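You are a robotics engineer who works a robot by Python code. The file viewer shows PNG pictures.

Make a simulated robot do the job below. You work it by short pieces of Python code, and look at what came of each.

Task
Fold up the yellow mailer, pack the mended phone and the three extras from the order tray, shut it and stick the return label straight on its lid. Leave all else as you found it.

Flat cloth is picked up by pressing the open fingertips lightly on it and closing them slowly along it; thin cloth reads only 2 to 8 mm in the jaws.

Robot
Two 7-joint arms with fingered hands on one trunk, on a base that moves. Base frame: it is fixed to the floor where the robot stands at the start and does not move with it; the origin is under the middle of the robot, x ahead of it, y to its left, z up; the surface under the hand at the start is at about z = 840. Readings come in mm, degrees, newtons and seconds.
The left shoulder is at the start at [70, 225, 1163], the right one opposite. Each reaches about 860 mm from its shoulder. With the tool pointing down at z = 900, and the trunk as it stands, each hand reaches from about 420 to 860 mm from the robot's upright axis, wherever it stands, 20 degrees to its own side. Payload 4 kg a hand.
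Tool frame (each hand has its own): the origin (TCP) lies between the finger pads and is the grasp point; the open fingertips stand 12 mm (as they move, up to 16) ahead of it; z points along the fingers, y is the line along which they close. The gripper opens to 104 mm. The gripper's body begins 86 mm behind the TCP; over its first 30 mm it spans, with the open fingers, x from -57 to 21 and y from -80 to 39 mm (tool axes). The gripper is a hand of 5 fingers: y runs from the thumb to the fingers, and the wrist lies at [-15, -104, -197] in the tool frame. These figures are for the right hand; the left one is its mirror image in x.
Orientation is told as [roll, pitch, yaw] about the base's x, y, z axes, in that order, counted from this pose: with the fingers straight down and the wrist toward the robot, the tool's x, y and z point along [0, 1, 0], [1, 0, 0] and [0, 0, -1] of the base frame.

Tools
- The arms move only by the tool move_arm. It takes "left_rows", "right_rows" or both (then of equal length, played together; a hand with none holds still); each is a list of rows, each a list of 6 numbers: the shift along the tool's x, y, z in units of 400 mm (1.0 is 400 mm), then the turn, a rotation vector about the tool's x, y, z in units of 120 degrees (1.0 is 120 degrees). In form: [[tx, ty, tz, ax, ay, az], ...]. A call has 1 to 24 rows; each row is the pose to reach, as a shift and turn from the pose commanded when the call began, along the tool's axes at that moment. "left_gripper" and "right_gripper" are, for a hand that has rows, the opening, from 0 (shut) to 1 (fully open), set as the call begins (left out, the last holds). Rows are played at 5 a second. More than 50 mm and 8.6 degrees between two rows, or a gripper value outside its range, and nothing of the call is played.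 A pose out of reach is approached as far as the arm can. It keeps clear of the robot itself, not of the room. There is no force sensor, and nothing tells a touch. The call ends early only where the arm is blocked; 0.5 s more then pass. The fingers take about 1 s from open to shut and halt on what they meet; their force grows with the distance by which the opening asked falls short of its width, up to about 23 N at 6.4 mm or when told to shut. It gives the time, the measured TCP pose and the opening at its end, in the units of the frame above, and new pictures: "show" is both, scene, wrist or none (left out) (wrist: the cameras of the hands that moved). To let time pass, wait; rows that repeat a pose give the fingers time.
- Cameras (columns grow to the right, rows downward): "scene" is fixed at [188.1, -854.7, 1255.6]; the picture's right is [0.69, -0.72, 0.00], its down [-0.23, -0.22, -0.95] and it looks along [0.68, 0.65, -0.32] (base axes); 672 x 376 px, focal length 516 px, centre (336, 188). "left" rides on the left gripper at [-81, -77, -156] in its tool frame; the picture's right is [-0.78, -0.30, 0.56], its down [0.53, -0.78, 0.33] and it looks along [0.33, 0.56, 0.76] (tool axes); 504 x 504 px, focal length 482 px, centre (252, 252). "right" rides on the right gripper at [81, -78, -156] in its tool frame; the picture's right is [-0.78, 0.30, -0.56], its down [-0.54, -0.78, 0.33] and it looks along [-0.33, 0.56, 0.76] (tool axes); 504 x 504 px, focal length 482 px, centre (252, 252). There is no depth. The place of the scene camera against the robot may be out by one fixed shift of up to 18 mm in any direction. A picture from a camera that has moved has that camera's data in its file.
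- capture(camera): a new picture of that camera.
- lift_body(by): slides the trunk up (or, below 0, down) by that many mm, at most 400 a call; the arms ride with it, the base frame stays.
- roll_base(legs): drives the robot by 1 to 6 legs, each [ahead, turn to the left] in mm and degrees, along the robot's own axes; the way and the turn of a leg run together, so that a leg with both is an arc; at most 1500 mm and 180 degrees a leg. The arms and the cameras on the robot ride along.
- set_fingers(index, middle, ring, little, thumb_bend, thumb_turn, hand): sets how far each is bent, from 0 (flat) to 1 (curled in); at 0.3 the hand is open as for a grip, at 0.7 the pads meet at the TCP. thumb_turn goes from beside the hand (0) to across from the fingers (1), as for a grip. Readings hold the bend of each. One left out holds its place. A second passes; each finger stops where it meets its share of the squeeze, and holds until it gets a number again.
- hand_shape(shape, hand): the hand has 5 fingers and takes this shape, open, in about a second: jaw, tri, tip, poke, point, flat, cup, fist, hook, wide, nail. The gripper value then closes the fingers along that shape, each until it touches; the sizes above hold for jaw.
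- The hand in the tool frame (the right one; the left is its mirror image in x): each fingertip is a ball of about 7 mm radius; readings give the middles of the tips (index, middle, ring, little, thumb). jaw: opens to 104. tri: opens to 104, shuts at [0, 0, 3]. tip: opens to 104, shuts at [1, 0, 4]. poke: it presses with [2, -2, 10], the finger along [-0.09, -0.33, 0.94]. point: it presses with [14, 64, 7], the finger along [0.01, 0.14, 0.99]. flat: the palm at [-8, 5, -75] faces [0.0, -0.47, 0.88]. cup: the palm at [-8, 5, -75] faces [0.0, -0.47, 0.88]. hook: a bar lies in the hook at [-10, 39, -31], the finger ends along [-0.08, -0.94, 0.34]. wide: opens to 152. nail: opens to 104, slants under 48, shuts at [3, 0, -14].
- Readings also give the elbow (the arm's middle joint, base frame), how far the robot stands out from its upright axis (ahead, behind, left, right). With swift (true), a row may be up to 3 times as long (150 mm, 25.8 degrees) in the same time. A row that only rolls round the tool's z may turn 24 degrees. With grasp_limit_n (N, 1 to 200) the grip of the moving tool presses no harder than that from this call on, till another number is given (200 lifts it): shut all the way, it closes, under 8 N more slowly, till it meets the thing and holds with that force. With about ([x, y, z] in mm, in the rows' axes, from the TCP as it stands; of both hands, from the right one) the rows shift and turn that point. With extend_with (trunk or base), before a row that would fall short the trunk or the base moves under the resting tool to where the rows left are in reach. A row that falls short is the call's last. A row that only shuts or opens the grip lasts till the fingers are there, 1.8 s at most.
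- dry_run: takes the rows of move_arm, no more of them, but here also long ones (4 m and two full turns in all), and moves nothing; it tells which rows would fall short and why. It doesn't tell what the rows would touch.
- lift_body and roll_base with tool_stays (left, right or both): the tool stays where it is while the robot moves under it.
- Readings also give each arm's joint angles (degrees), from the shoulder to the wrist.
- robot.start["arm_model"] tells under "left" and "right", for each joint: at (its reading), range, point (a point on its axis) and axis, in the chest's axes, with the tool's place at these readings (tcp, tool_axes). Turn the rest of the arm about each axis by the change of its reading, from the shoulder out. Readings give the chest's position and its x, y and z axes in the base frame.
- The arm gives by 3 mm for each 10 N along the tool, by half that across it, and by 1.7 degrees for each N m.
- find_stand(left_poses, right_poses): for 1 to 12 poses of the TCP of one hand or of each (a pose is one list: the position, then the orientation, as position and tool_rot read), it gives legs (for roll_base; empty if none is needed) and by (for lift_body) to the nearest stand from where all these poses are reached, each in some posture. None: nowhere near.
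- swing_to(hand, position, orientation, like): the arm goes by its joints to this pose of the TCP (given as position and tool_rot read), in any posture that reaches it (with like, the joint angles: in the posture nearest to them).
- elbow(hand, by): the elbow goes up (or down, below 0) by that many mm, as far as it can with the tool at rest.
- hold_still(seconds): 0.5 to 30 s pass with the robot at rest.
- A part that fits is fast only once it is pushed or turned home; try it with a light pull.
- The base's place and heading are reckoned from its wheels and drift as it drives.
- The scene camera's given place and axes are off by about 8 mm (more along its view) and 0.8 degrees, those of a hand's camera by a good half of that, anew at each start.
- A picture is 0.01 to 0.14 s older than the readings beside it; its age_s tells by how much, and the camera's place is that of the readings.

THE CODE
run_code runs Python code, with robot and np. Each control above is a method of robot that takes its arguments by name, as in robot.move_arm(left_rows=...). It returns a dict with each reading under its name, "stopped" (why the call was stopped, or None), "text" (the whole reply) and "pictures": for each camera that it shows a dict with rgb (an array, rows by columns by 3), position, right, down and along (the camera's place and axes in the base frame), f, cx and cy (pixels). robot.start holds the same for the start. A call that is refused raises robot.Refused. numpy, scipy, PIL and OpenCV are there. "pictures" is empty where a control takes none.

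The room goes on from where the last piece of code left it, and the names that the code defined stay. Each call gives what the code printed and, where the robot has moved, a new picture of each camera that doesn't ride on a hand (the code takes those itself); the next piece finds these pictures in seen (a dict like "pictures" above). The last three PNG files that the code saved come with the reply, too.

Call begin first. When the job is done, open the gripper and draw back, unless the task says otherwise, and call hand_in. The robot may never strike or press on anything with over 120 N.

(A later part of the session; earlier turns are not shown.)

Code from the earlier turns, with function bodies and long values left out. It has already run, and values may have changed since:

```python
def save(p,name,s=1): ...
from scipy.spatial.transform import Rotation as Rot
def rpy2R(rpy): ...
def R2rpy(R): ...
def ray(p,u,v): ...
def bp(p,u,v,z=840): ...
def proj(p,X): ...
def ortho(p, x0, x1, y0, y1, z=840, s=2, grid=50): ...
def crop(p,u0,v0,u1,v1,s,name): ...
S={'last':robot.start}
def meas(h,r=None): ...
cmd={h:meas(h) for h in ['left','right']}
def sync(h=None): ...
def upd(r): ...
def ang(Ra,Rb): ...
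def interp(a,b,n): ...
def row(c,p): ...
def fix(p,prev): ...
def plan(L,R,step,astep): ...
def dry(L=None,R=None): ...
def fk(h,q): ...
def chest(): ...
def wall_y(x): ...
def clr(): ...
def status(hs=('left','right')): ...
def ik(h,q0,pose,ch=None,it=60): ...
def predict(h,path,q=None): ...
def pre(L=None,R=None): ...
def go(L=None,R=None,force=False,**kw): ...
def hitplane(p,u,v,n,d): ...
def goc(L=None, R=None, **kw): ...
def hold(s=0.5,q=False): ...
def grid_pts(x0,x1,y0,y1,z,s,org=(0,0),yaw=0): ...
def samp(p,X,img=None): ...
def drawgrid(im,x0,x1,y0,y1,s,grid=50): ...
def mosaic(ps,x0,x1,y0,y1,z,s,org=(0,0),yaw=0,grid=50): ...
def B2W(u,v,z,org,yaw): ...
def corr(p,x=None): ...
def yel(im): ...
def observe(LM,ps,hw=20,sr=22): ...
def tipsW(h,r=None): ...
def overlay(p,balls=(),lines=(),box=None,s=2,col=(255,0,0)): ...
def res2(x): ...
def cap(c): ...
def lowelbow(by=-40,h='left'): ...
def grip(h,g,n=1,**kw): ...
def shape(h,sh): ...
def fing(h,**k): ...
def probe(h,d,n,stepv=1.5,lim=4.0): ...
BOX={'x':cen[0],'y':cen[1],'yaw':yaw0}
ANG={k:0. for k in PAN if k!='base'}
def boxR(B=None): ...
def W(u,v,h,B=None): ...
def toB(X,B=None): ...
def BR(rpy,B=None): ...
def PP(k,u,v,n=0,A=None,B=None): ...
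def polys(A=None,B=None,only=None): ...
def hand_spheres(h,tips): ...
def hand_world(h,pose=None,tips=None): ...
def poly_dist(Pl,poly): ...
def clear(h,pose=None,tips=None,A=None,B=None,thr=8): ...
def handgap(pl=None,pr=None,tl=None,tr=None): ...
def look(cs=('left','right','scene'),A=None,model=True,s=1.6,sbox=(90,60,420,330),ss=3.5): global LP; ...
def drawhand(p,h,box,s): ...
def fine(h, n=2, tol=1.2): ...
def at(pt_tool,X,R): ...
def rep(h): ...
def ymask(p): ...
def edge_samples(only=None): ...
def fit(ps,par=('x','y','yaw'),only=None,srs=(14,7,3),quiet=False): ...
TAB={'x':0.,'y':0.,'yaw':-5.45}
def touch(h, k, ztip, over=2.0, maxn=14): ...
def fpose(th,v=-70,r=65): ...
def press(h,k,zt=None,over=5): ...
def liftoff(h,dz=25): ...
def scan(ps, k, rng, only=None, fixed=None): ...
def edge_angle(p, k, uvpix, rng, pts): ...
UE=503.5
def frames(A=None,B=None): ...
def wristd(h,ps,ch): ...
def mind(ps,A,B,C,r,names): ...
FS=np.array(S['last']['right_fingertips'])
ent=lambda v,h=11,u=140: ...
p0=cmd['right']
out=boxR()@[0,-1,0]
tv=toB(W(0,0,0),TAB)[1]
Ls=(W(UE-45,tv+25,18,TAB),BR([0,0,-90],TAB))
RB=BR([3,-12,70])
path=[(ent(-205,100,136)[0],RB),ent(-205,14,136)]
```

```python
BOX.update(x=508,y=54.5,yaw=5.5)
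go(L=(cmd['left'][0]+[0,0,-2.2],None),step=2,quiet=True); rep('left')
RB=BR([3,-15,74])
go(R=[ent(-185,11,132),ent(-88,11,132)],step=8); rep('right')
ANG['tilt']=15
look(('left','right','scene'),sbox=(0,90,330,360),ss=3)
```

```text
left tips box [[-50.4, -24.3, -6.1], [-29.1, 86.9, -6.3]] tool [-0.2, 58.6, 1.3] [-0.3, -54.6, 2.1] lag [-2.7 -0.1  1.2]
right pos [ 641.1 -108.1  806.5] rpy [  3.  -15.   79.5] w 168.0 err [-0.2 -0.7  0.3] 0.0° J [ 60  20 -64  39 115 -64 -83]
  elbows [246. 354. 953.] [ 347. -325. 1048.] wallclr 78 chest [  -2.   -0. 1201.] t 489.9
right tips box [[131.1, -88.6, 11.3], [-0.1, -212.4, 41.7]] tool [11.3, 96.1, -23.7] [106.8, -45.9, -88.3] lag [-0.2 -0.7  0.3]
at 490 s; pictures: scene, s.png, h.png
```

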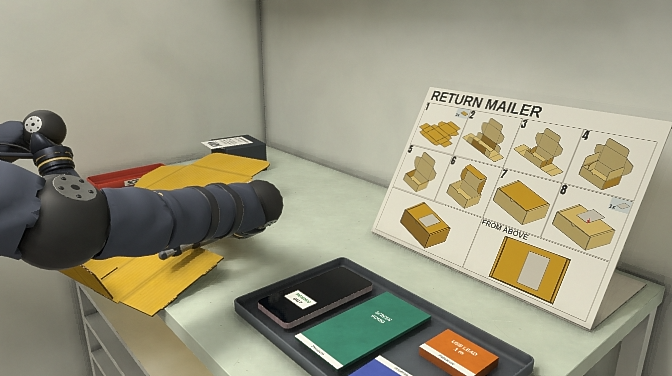

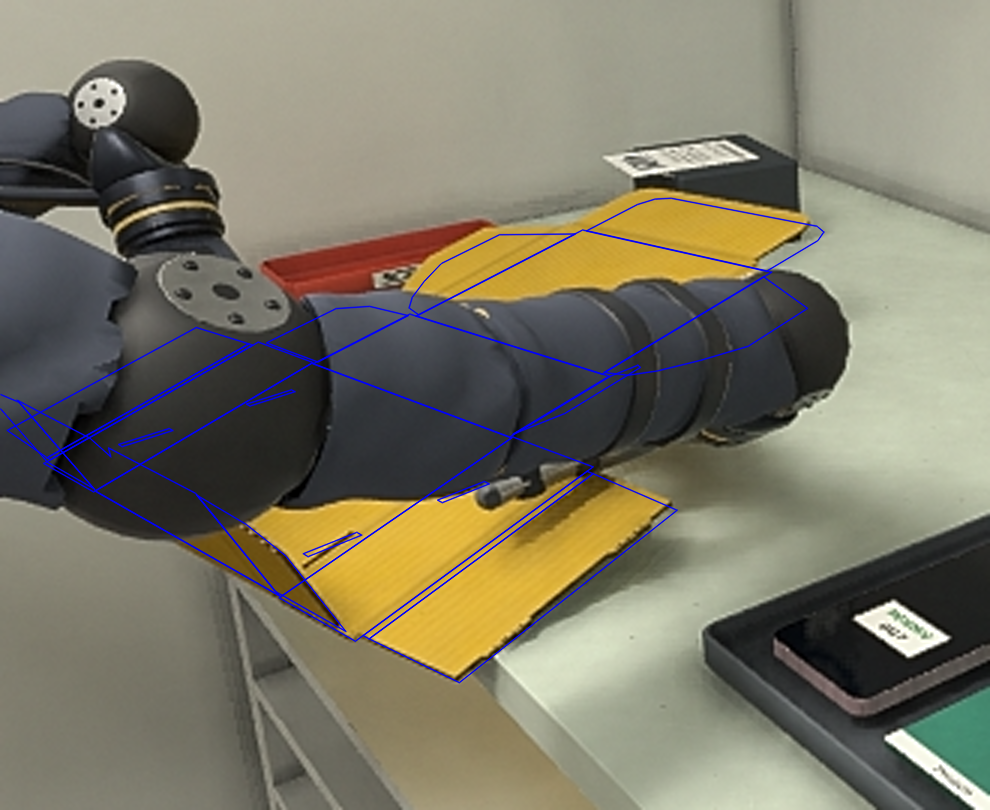

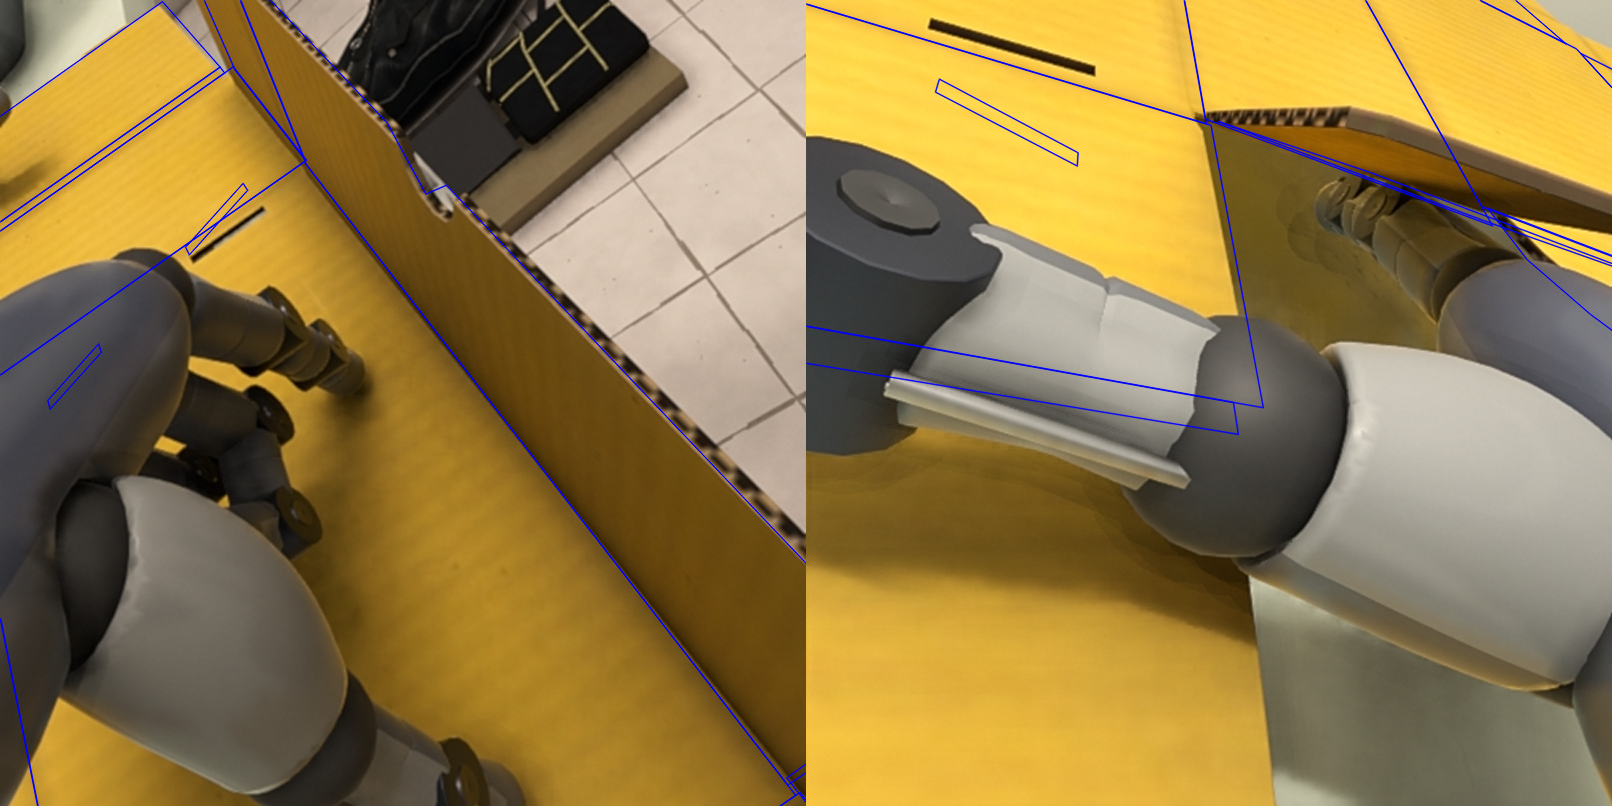

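```python
go(L=(cmd['left'][0]+[0,0,16],None),step=3,quiet=True)
go(L=[(W(-35,25,55),BR([0,0,-90])),(W(50,-12,52),None),(W(50,-12,26),None)],step=12); rep('left')
go(L=(W(50,-12,3),None),step=3); rep('left')
ANG['tilt']=0; ANG['back']=24; ANG['beR']=28
fit([cap('scene'),cap('left'),cap('right')],par=('x','y','yaw','back'),srs=(20,10,5,3))
look(('left','right','scene'),sbox=(0,60,330,360),ss=3)
```

```text
left pos [559.8  47.9 870.5] rpy [  0.   -0.1 -84.8] w 96.4 err [0.9 0.6 1. ] 0.3° J [ 44  16 -36  80  66 -84 -49]
  elbows [308. 303. 983.] [ 347. -325. 1048.] wallclr 123 chest [  -2.   -0. 1201.] t 497.2
left tips box [[50.4, -70.1, 25.8], [51.1, 48.6, 24.5]] tool [-0.2, 58.6, 1.3] [-0.1, -60.1, 2.4] lag [0.9 0.6 1. ]
left pos [559.   46.1 853.8] rpy [  0.4  -0.6 -84.5] w 96.2 err [ 0.1 -1.2  7.3] 0.7° J [ 43  16 -36  79  65 -82 -50]
  elbows [300. 303. 978.] [ 344. -323. 1051.] wallclr 124 chest [ 0.000e+00 -1.000e+00  1.201e+03] t 499.3
left tips box [[49.8, -71.9, 9.6], [50.0, 46.6, 8.9]] tool [-0.2, 58.6, 1.3] [0.0, -59.9, 0.8] lag [ 0.1 -1.2  7.3]
fit {'x': 501.4, 'y': 66.6, 'yaw': 7.5, 'back': 17.6} n [72, 22, 7] med 1.04
at 501 s; pictures: scene, s.png, h.png
```

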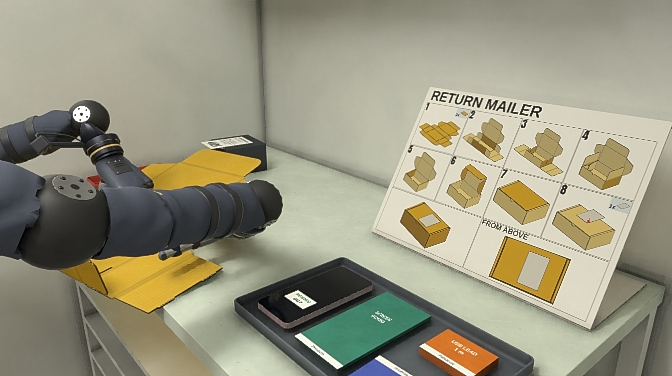

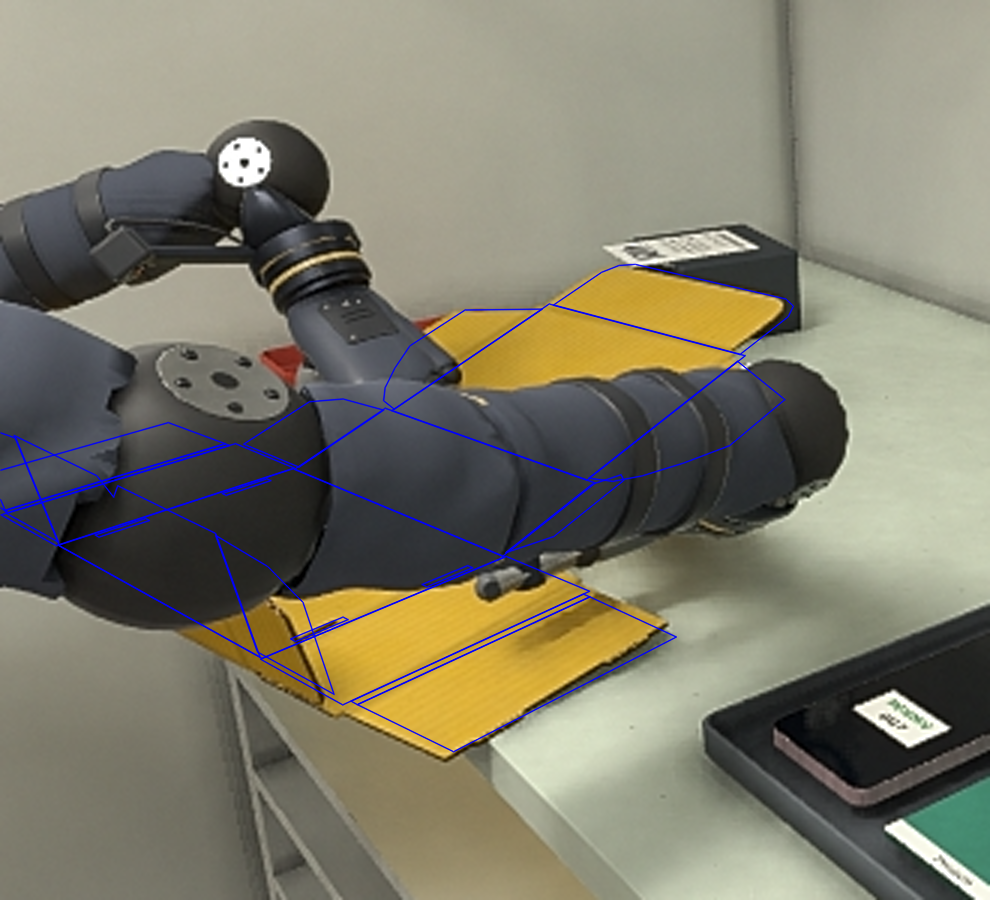

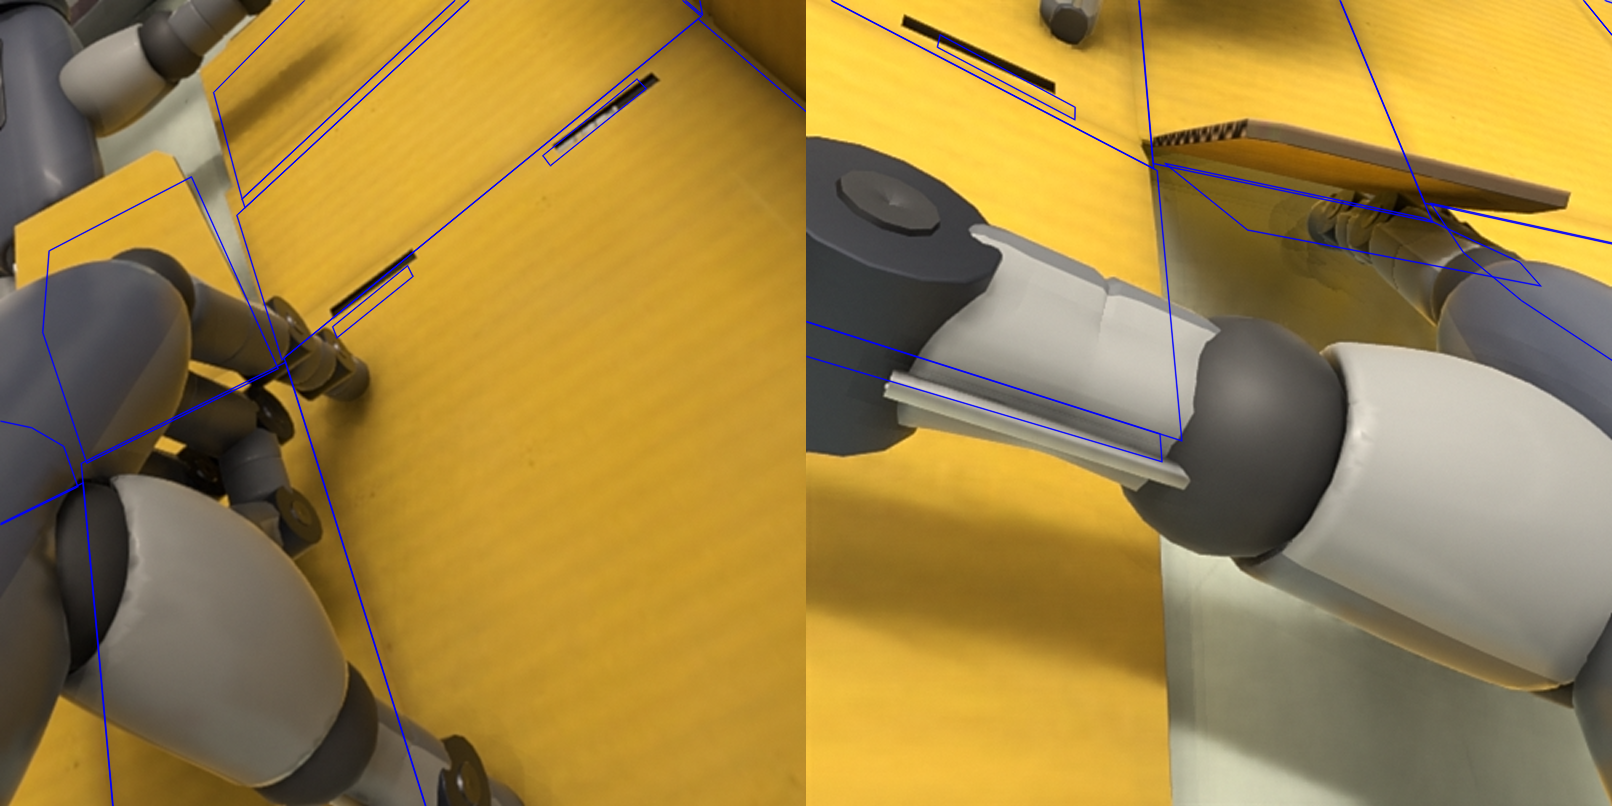

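```python
def bpose(th,r=60,v=-88,rpy=None,tips=None):
    tips=FS if tips is None else tips
    rpy=rpy or [np.interp(th,[20,60],[3,12]),-15,76]
    R=BR(rpy); ps=at(tips[0],PP('back',76.5+r,v,-9,{'back':th}),R)
    C,rr,nm=hand_spheres('right',tips); n=frames({'back':th})['back'][0][:,2]
    for i in range(12):
        m,_=mind(ps,{'back':th},BOX,C,rr,['back','lid']); g=min(m.values())-1
        if g>-0.3: break
        ps=(ps[0]+n*g,R)
    return ps
BOX.update(x=500,y=63,yaw=7.5)
for th in [25,35,45,55]:
    ps=bpose(th); print(th,toB(ps[0]+ps[1]@FS[0]).round(),clear('right',ps,A={'back':th,'beR':35}),clear('left',A={'back':th,'beR':35}),handgap(pr=ps))
rep('right')
pre(R=[bpose(t) for t in (30,40,52)])
```

```text
25 [148. -88. -12.] {'back': ('i1', 1.8), 'beR': ('i1', 2.4), 'inR': ('t1', 4.5), 'wingR': ('i1', 4.3), 'table': ('i3', -19.6)} {'base': ('t3', 0.9), 'table': ('t3', 3.9)} (73, 'l1', 'i2')
35 [147. -88.   4.] {'back': ('i1', 1.6), 'lid': ('i2', 6.9), 'beR': ('i1', 2.4), 'wingR': ('i1', 0.0), 'table': ('r3', -5.4)} {'base': ('t3', 0.9), 'table': ('t3', 3.9)} (66, 'l1', 'i2')
45 [140. -88.  21.] {'back': ('i2', 1.6), 'lid': ('i2', 4.1), 'beR': ('i2', 2.1), 'wingR': ('i1', -3.5)} {'base': ('t3', 0.9), 'table': ('t3', 3.9)} (56, 'l1', 'i3')
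55 [130. -88.  36.] {'back': ('i2', 0.8), 'lid': ('i2', 2.6), 'beR': ('i2', 2.0), 'wingR': ('i1', -6.5)} {'base': ('t3', 0.9), 'back': ('l1', 1.8), 'table': ('t3', 3.9)} (45, 'l1', 'i3')
right tips box [[135.6, -106.3, 6.9], [-0.2, -221.9, 41.4]] tool [10.1, 92.7, -21.6] [106.8, -45.9, -88.3] lag [ 0.4 -1.7 -0.4]
pred right J [ 70.   3. -62.   2. 116. -82. -96.] maxerr 13.6 elbow [ 382. -226. 1095.]
at 501 s; pictures: none, as the robot has not moved
```

```python
def bp2(th,v,r=58,rpy=(3,-15,70)): return at(FS[0],PP('back',76.5+r,v,-9,{'back':th}),BR(list(rpy)))
seq=[(22,-100),(30,-95),(38,-92),(46,-92)]
pre(R=[bp2(*s) for s in seq])
go(L=(cmd['left'][0]+[0,0,-3],None),step=2,quiet=True); rep('left')
for s in seq[:2]:
    go(R=bp2(*s),step=3,quiet=True); hold(8,True); rep('right'); rep('left')
ANG['back']=32; ANG['beR']=38
fit([cap('scene'),cap('left'),cap('right')],par=('x','y','yaw','back','tilt'),srs=(20,10,5,3))
look(('left','right','scene'),sbox=(0,60,330,360),ss=3)
```

```text
pred right J [ 58.  27. -65.  55. 113. -58. -72.] maxerr 0.0 elbow [ 331. -359. 1050.] 
left tips box [[54.1, -82.0, 8.2], [57.5, 34.2, 8.7]] tool [0.4, 56.3, 3.1] [0.0, -59.9, 0.8] lag [-0.5 -2.5 10.4]
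right tips box [[130.7, -105.6, 6.7], [-7.1, -216.0, 46.0]] tool [12.2, 90.8, -18.6] [106.9, -45.8, -90.0] lag [-0.4 -2.6 -0.2]
left tips box [[53.2, -76.1, 5.1], [58.3, 35.5, 6.1]] tool [-0.2, 52.1, 4.0] [0.3, -59.5, 1.5] lag [-0.7 -0.8  8.4]
right tips box [[128.9, -101.5, 14.1], [-9.6, -211.9, 52.9]] tool [10.7, 90.5, -19.1] [106.9, -45.8, -90.0] lag [-0.6 -2.7 -0.9]
left tips box [[53.3, -74.9, 5.6], [56.5, 32.1, 6.5]] tool [0.0, 49.9, 3.8] [-0.7, -57.1, 1.4] lag [-1.  -1.9  8.7]
fit {'x': 487.0, 'y': 67.0, 'yaw': 12.7, 'back': 23.0, 'tilt': 1.1} n [129, 44, 3] med 0.54
at 521 s; pictures: scene, s.png, h.png
```

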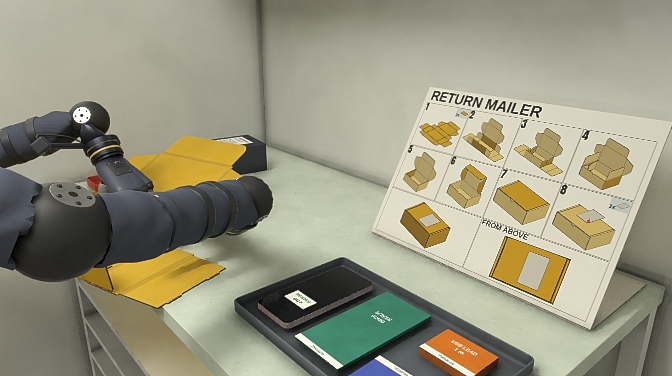

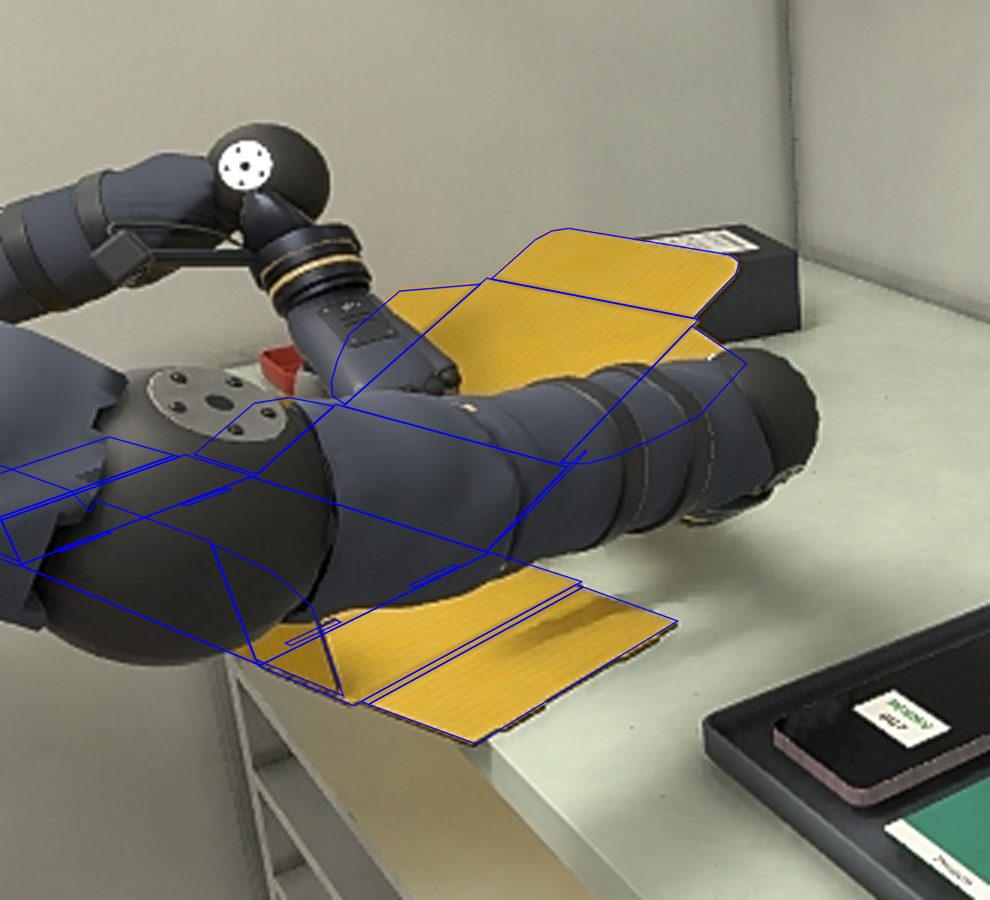

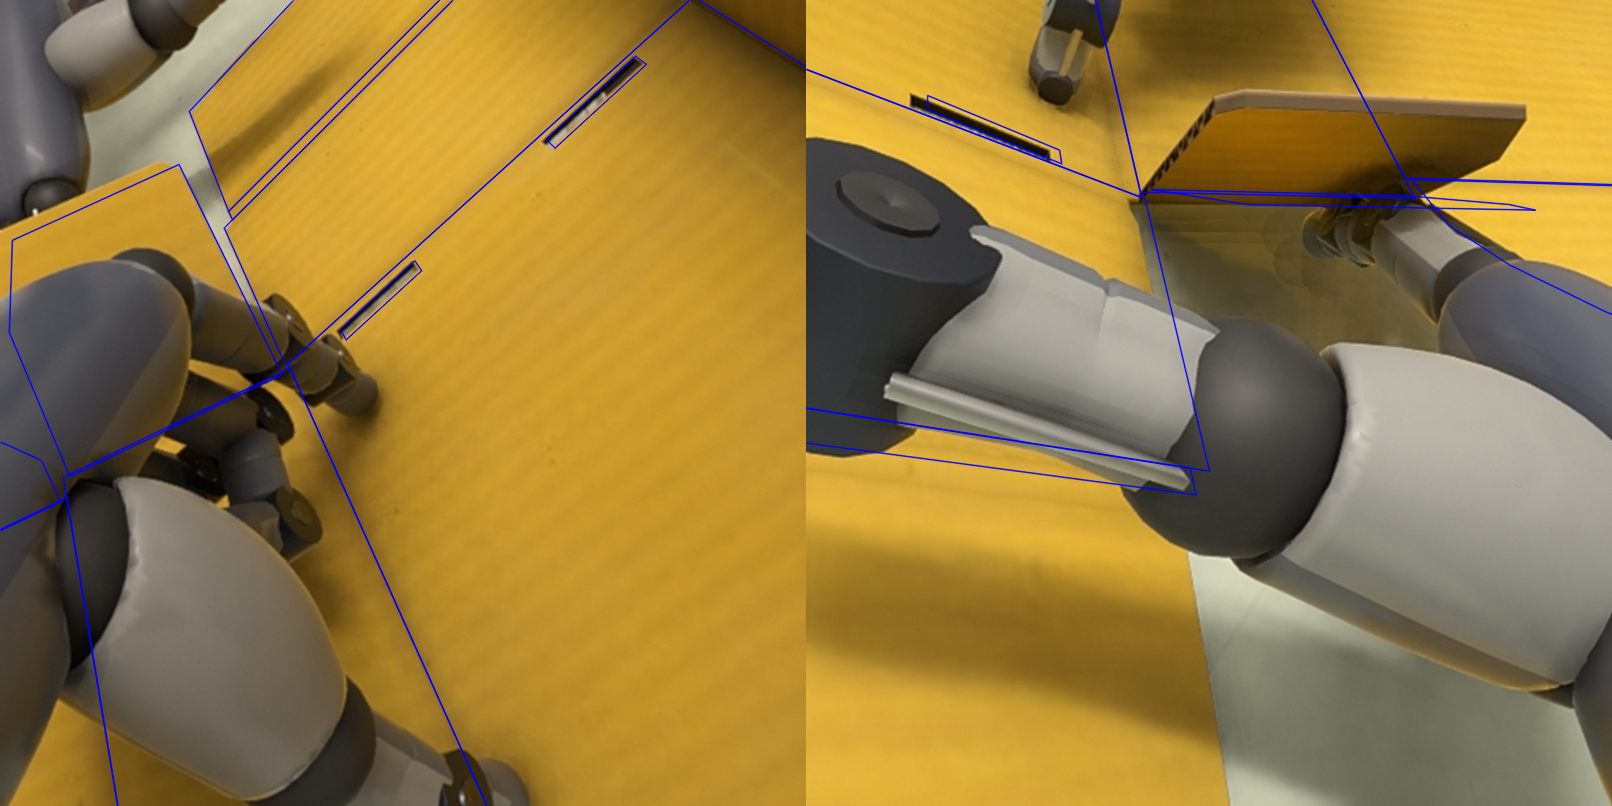

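```python
ANG['tilt']=0; ANG['beR']=50
rep('right'); rep('left'); print(toB(tipsW('right')).round())
c0=cmd['right']; CP=np.array([8,80,-36.])  # near the index DIP
X0=toB(c0[0]+c0[1]@CP); print(X0,R2rpy(boxR().T@c0[1]))
def arc(d,dp):
    a=np.radians(d); u,h=X0[0]-76.5,X0[2]
    X=W(76.5+u*np.cos(a)-h*np.sin(a),X0[1],u*np.sin(a)+h*np.cos(a))
    R=c0[1]@Rot.from_rotvec([-np.radians(dp),0,0]).as_matrix()
    return at(CP,X,R)
for d,dp in [(8,2),(16,5),(24,8),(30,10)]:
    ps=arc(d,dp); print(R2rpy(boxR().T@ps[1]).round(),toB(ps[0]+ps[1]@FS[0]).round(),clear('right',ps,A={'back':23+d},thr=10))
go(R=arc(8,2),step=3,quiet=True); hold(6,True); go(R=arc(16,5),step=3,quiet=True); hold(4,True); rep('right'); rep('left')
ANG['back']=39
fit([cap('scene'),cap('left'),cap('right')],par=('x','y','yaw','back','tilt'),srs=(20,10,5,3))
look(('left','right','scene'),sbox=(0,60,330,360),ss=3)
```

```text
right tips box [[131.1, -119.4, 14.1], [-16.7, -216.9, 52.9]] tool [10.7, 90.5, -19.1] [106.9, -45.8, -90.0] lag [-0.6 -2.7 -0.9]
left tips box [[58.2, -86.1, 5.6], [71.0, 20.1, 6.5]] tool [0.0, 49.9, 3.8] [-0.7, -57.1, 1.4] lag [-1.  -1.9  8.7]
[[ 131. -119.   14.]
 [ 156. -115.   17.]
 [ 174. -132.   18.]
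 [ 184. -164.   22.]
 [ -17. -217.   53.]]
[ 129.06429281 -131.57225107   28.741016  ] [  3.         -15.          64.84871801]
[  3. -17.  65.] [ 130. -113.   29.] {'back': ('i3', -2.7), 'lid': ('m3', 7.4), 'beR': ('i2', -6.6), 'wingR': ('m2', -3.8)}
[  3. -20.  65.] [ 124. -113.   36.] {'back': ('i3', -2.8), 'lid': ('m3', 8.5), 'beR': ('i2', -6.3), 'wingR': ('m2', -1.5)}
[  3. -23.  64.] [ 118. -112.   43.] {'back': ('i3', -3.5), 'lid': ('m3', 9.7), 'beR': ('i2', -5.9), 'wingR': ('m2', 0.9)}
[  3. -25.  64.] [ 113. -112.   47.] {'back': ('i3', -4.3), 'beR': ('i2', -5.6), 'wingR': ('m2', 2.8)}
right tips box [[125.9, -119.8, 29.5], [-25.9, -217.2, 55.9]] tool [8.8, 90.4, -19.0] [106.9, -45.8, -90.0] lag [ 1.4 -2.8  0.2]
left tips box [[58.9, -86.7, 4.7], [70.0, 20.6, 5.5]] tool [-0.2, 51.7, 3.8] [-3.5, -56.1, 1.7] lag [ 0.2 -0.4  7.9]
fit {'x': 486.7, 'y': 64.1, 'yaw': 13.0, 'back': 42.6, 'tilt': -1.1} n [137, 17, 30] med 0.78
at 537 s; pictures: scene, s.png, h.png
```

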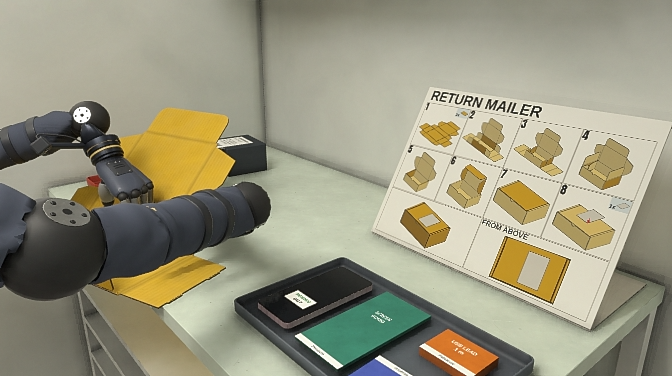

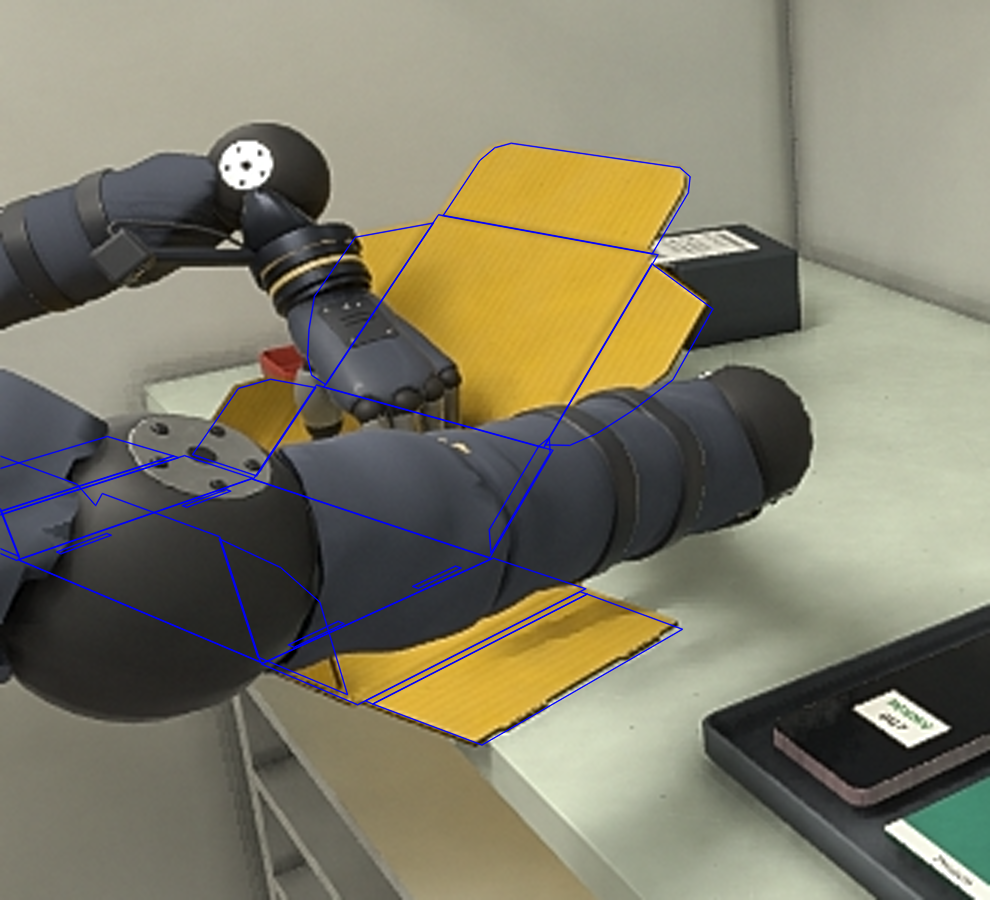

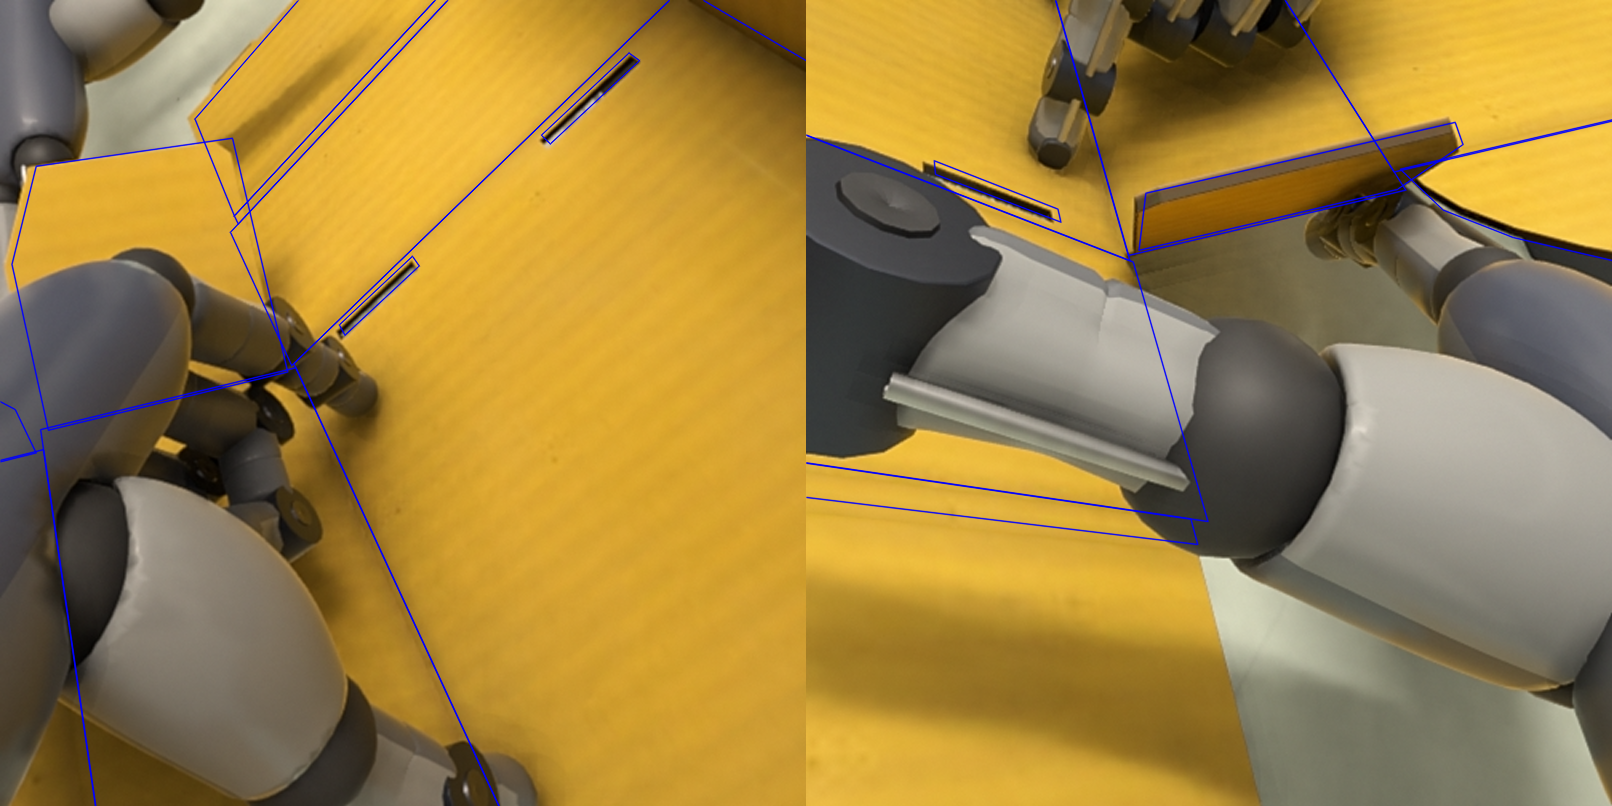

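```python
cl=cmd['left']; piv=np.array([0,0,3.])
def leanL(a): return at(piv,cl[0]+cl[1]@piv,cl[1]@Rot.from_rotvec([0,np.radians(a),0]).as_matrix())
for a in (0,12,18):
    print(a,clear('left',leanL(a),A={'back':58},thr=12))
pre(L=leanL(16))
```

```text
0 {'base': ('t3', -6.9), 'back': ('l1', -8.5), 'lid': ('l1', 0.3), 'table': ('i3', -8.8)}
12 {'base': ('t3', -6.2), 'back': ('t3', -1.5), 'table': ('i3', -8.8)}
18 {'base': ('t3', -5.8), 'back': ('t3', -1.4), 'table': ('i3', -8.8)}
pred left J [ 36.  20. -38.  92.  55. -72. -51.] maxerr 0.0 elbow [267. 325. 956.] minwallclr 105
at 537 s; pictures: none, as the robot has not moved
```

```python
pm=meas('left'); piv=np.array([0,0,3.]); lagv=cl[0]-pm[0]
ps=at(piv,pm[0]+cl[1]@piv,cl[1]@Rot.from_rotvec([0,np.radians(16),0]).as_matrix()); ps=(ps[0]+lagv,ps[1])
go(L=ps,astep=2.5,quiet=True); rep('left')
go(R=arc(24,8),step=3,quiet=True); hold(6,True); go(R=arc(31,10),step=3,quiet=True); rep('right'); rep('left')
ANG['back']=56
fit([cap('scene'),cap('left'),cap('right')],par=('x','y','yaw','back'),srs=(20,10,5,3))
hold(18,True)
look(('left','right','scene'),sbox=(0,60,330,360),ss=3)
```

```text
left tips box [[57.4, -83.2, 5.4], [68.5, 22.6, 5.6]] tool [-0.2, 50.2, 3.6] [-3.5, -56.1, 1.7] lag [-2.  -1.5  8.7]
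right tips box [[115.9, -118.1, 42.6], [-39.7, -215.0, 53.6]] tool [7.6, 92.4, -21.0] [106.9, -45.8, -90.0] lag [ 1.1 -2.4 -0. ]
left tips box [[58.8, -83.3, 6.3], [70.1, 23.1, 6.9]] tool [0.0, 50.8, 3.2] [-2.9, -56.2, 1.3] lag [-0.9 -0.7  9.3]
fit {'x': 486.8, 'y': 67.6, 'yaw': 13.0, 'back': 58.0} n [172, 20, 15] med 0.50
at 569 s; pictures: scene, s.png, h.png
```

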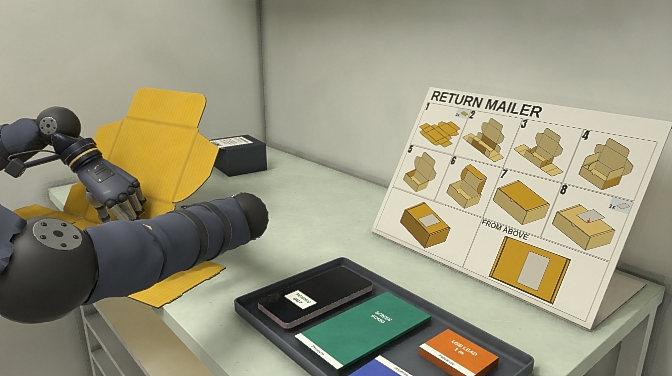

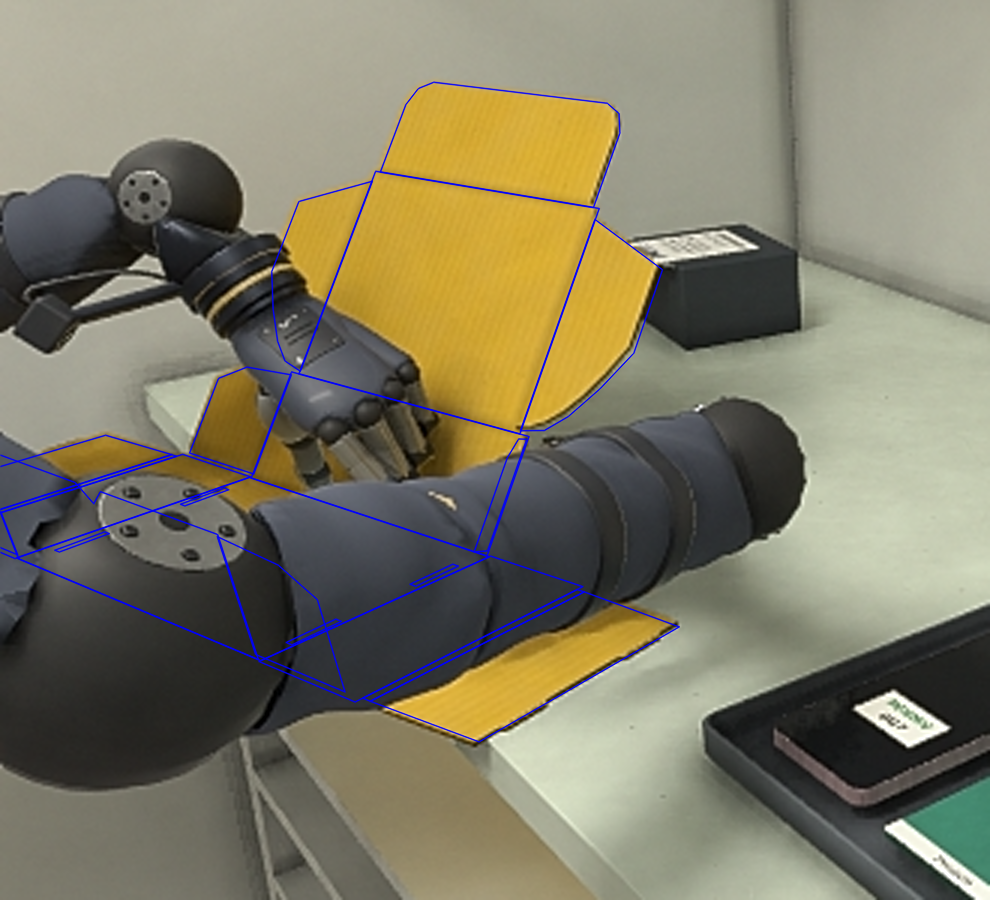

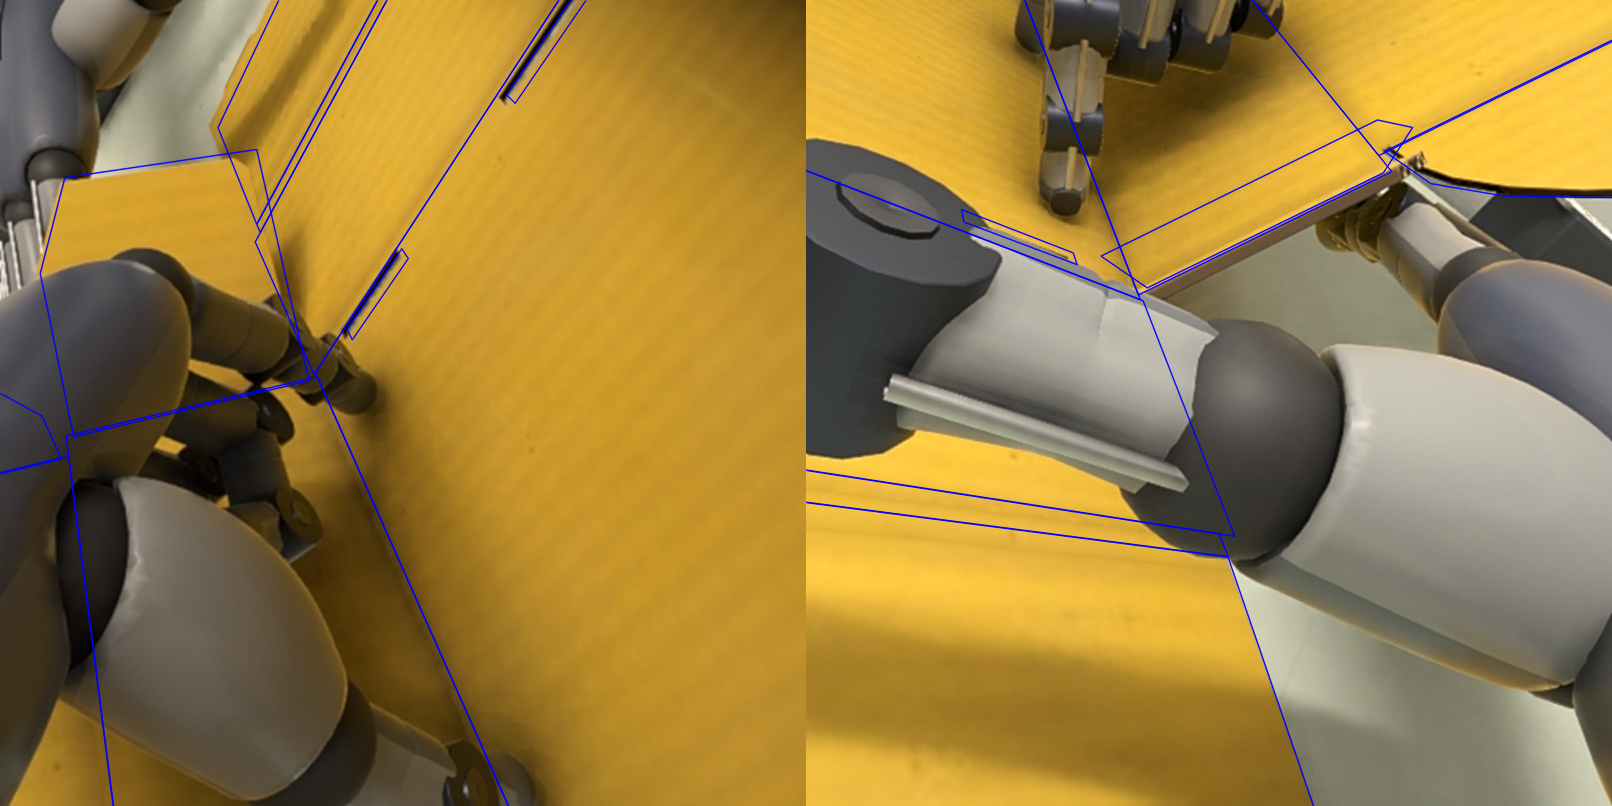

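```python
go(R=[arc(24,8),arc(16,5),arc(8,2),arc(-2,0)],step=6,quiet=True)
p0=cmd['right']; out=boxR()@[0,-1,0]
go(R=[(p0[0]+out*60+[0,0,0],None),(p0[0]+out*105+[-10,0,60],None)],step=25)
go(R=([520,-300,1020],[0,-5,35]))
go(L=(cmd['left'][0]+[0,0,14],None),step=2.5,quiet=True); rep('left')
ANG['back']=32; ANG['beR']=35
fit([cap('scene'),cap('left')],par=('x','y','yaw','back'),srs=(25,12,5,3))
look(('left','scene'),sbox=(0,60,330,360),ss=3)
```

```text
right pos [ 646.9 -202.2  872.7] rpy [  2.9 -14.9  77.3] w 168.0 err [-1.2 -1.  -1.9] 0.3° J [ 64  31 -64  44 119 -71 -81]
  elbows [266. 325. 954.] [ 336. -383. 1083.] wallclr 105 chest [-1.000e+00  0.000e+00  1.202e+03] t 575.0
right pos [ 521.6 -299.5 1021.5] rpy [-0.1 -5.  35.1] w 168.0 err [1.6 0.5 1.5] 0.1° J [ 73  75 -68 111  88 -54   0]
  elbows [266. 324. 954.] [ 166. -542. 1178.] wallclr 106 chest [-2.000e+00 -1.000e+00  1.201e+03] t 577.1
left tips box [[55.6, -94.8, 12.0], [71.9, 22.8, 12.5]] tool [-1.0, 59.1, 1.9] [-0.8, -59.7, 1.6] lag [-0.7 -0.7  0.3]
fit {'x': 484.0, 'y': 66.8, 'yaw': 12.7, 'back': 36.0} n [222, 18] med 0.45
at 579 s; pictures: scene, s.png, h.png
```

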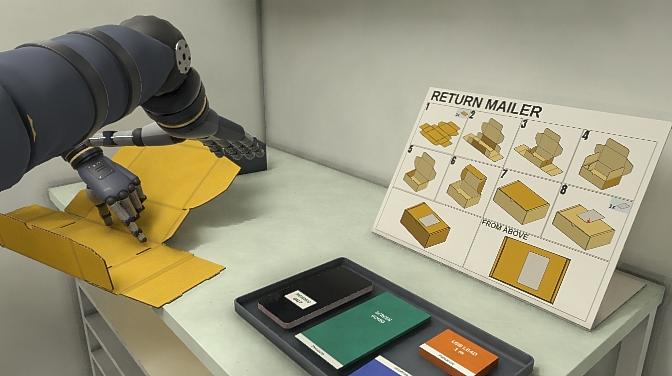

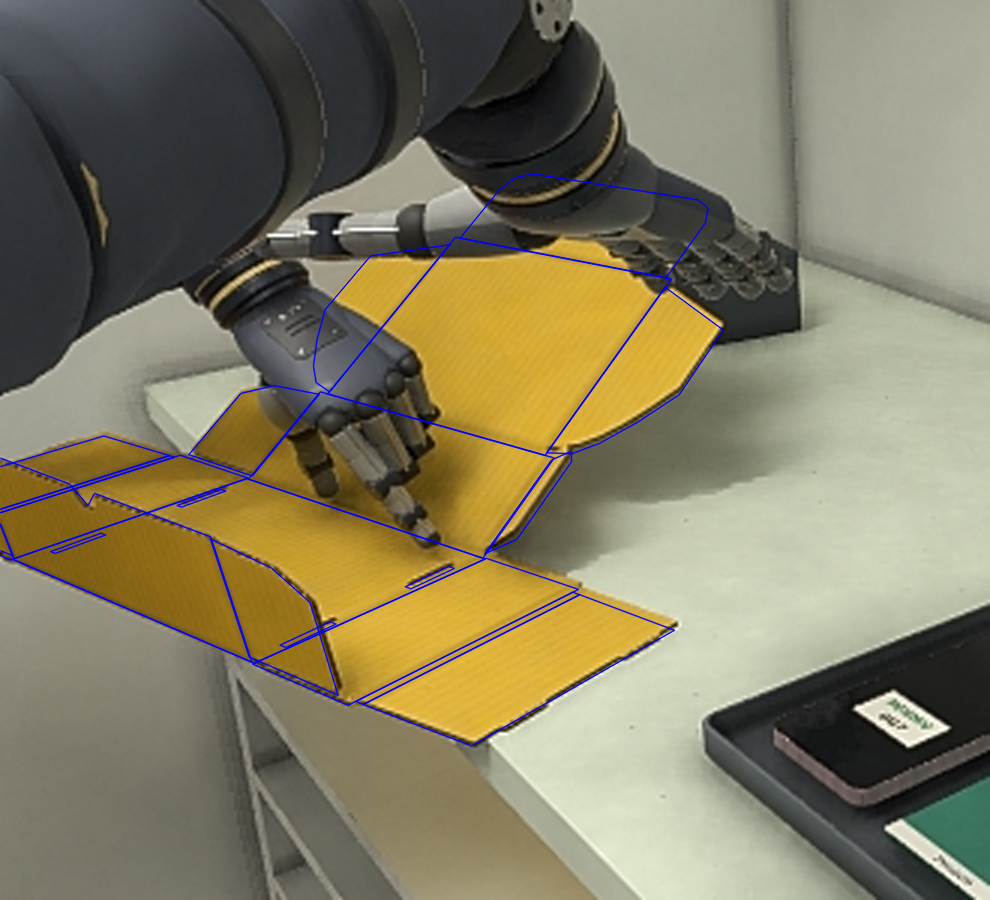

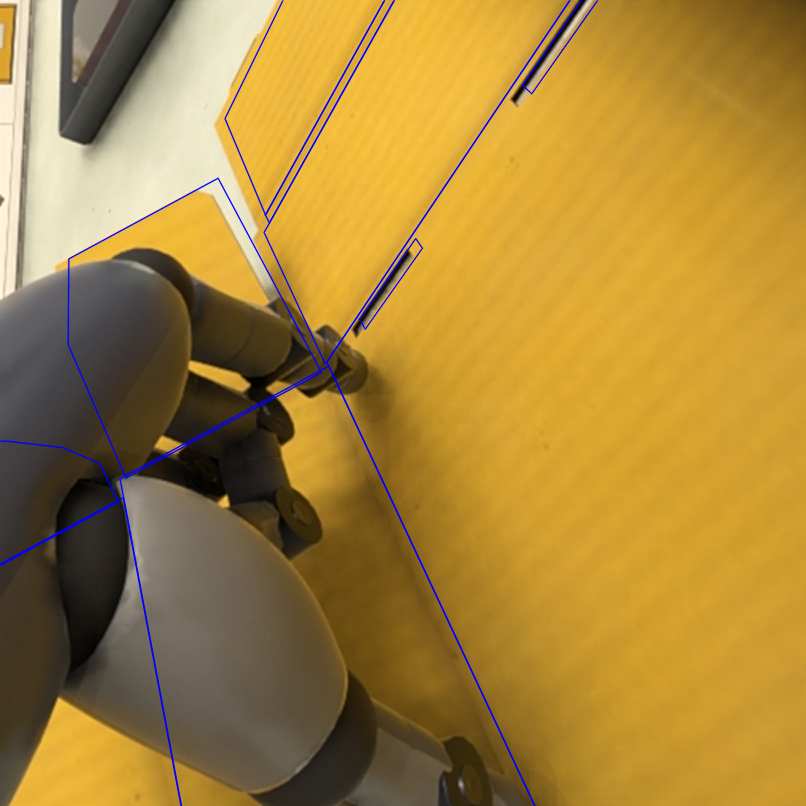

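```python
def lift(by):
    z0=S['last']['chest position'][2]; r=upd(robot.lift_body(by=by)); hold(0.5,True); sync(); status()
go(L=(cmd['left'][0]+[-25,0,30],None),step=10,quiet=True)
lift(100)
go(L=([480,190,1060],[0,0,-45]))
shape('right','jaw'); grip('right',0.6)
fit([cap('scene'),cap('left')],par=('x','y','yaw','back','front'),srs=(10,5,3))
def fwpinch(B,v=-50,r=55,lean=None):
    a=ANG['front']; return (PP('front',-76.5-r,v,-1,None,B),BR([0,-(90-a),0],B))
ps=fwpinch(BOX); print(ps[0],R2rpy(ps[1]))
tv=78; Bt={'x':0,'y':0,'yaw':-5.45}; Bt['x'],Bt['y']=W(UE+60,tv,0,TAB)[:2]; pt=fwpinch(Bt)
pre(R=[(ps[0]+[0,0,70],ps[1]),ps,pt]); dry(R=[(ps[0]+[0,0,70],ps[1]),ps,pt]); print(handgap(pr=(ps[0]+[0,0,70],ps[1])))
```

```text
left pos [531.8  47.8 988.9] rpy [ 16.    0.1 -84.8] w 97.9 err [0. 0. 0.] 0.0° J [ 36  21 -36 102  54 -79 -45]
right pos [ 522.9 -300.4 1119.5] rpy [-0.1 -4.9 35.1] w 168.0 err [0. 0. 0.] 0.0° J [ 73  75 -69 111  88 -54   0]
  elbows [ 265.  336. 1059.] [ 165. -540. 1279.] wallclr 94 chest [-1.0e+00 -0.0e+00  1.3e+03] t 582.3
left pos [ 481.4  190.8 1061.1] rpy [  0.    0.2 -45.1] w 97.9 err [1.4 0.8 1.1] 0.2° J [ 28  36 -14 120  58 -93  -6]
  elbows [ 214.  414. 1069.] [ 166. -542. 1276.] wallclr 21 chest [-1.000e+00 -0.000e+00  1.301e+03] t 584.3
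fit {'x': 484.7, 'y': 64.8, 'yaw': 13.0, 'back': 36.2, 'front': 88.7} n [261, 99] med 0.48
[420.41339339  -1.72569654 900.04673729] [-7.95138670e-16 -1.25098184e+00  1.30437193e+01]
pred right J [ 52.  21. -85. 105.  15. -88.  88.] maxerr 0.1 elbow [ 316. -327. 1108.] 
every row is in reach
right fingertips at the last pose, as now bent (base frame): [[524.0, -15.0, 898.0], [522.0, -32.0, 898.0], [522.0, -49.0, 902.0], [519.0, -63.0, 913.0], [447.0, -14.0, 897.0]]
(124, 'cam', 'cam')
at 587 s; pictures: scene
```

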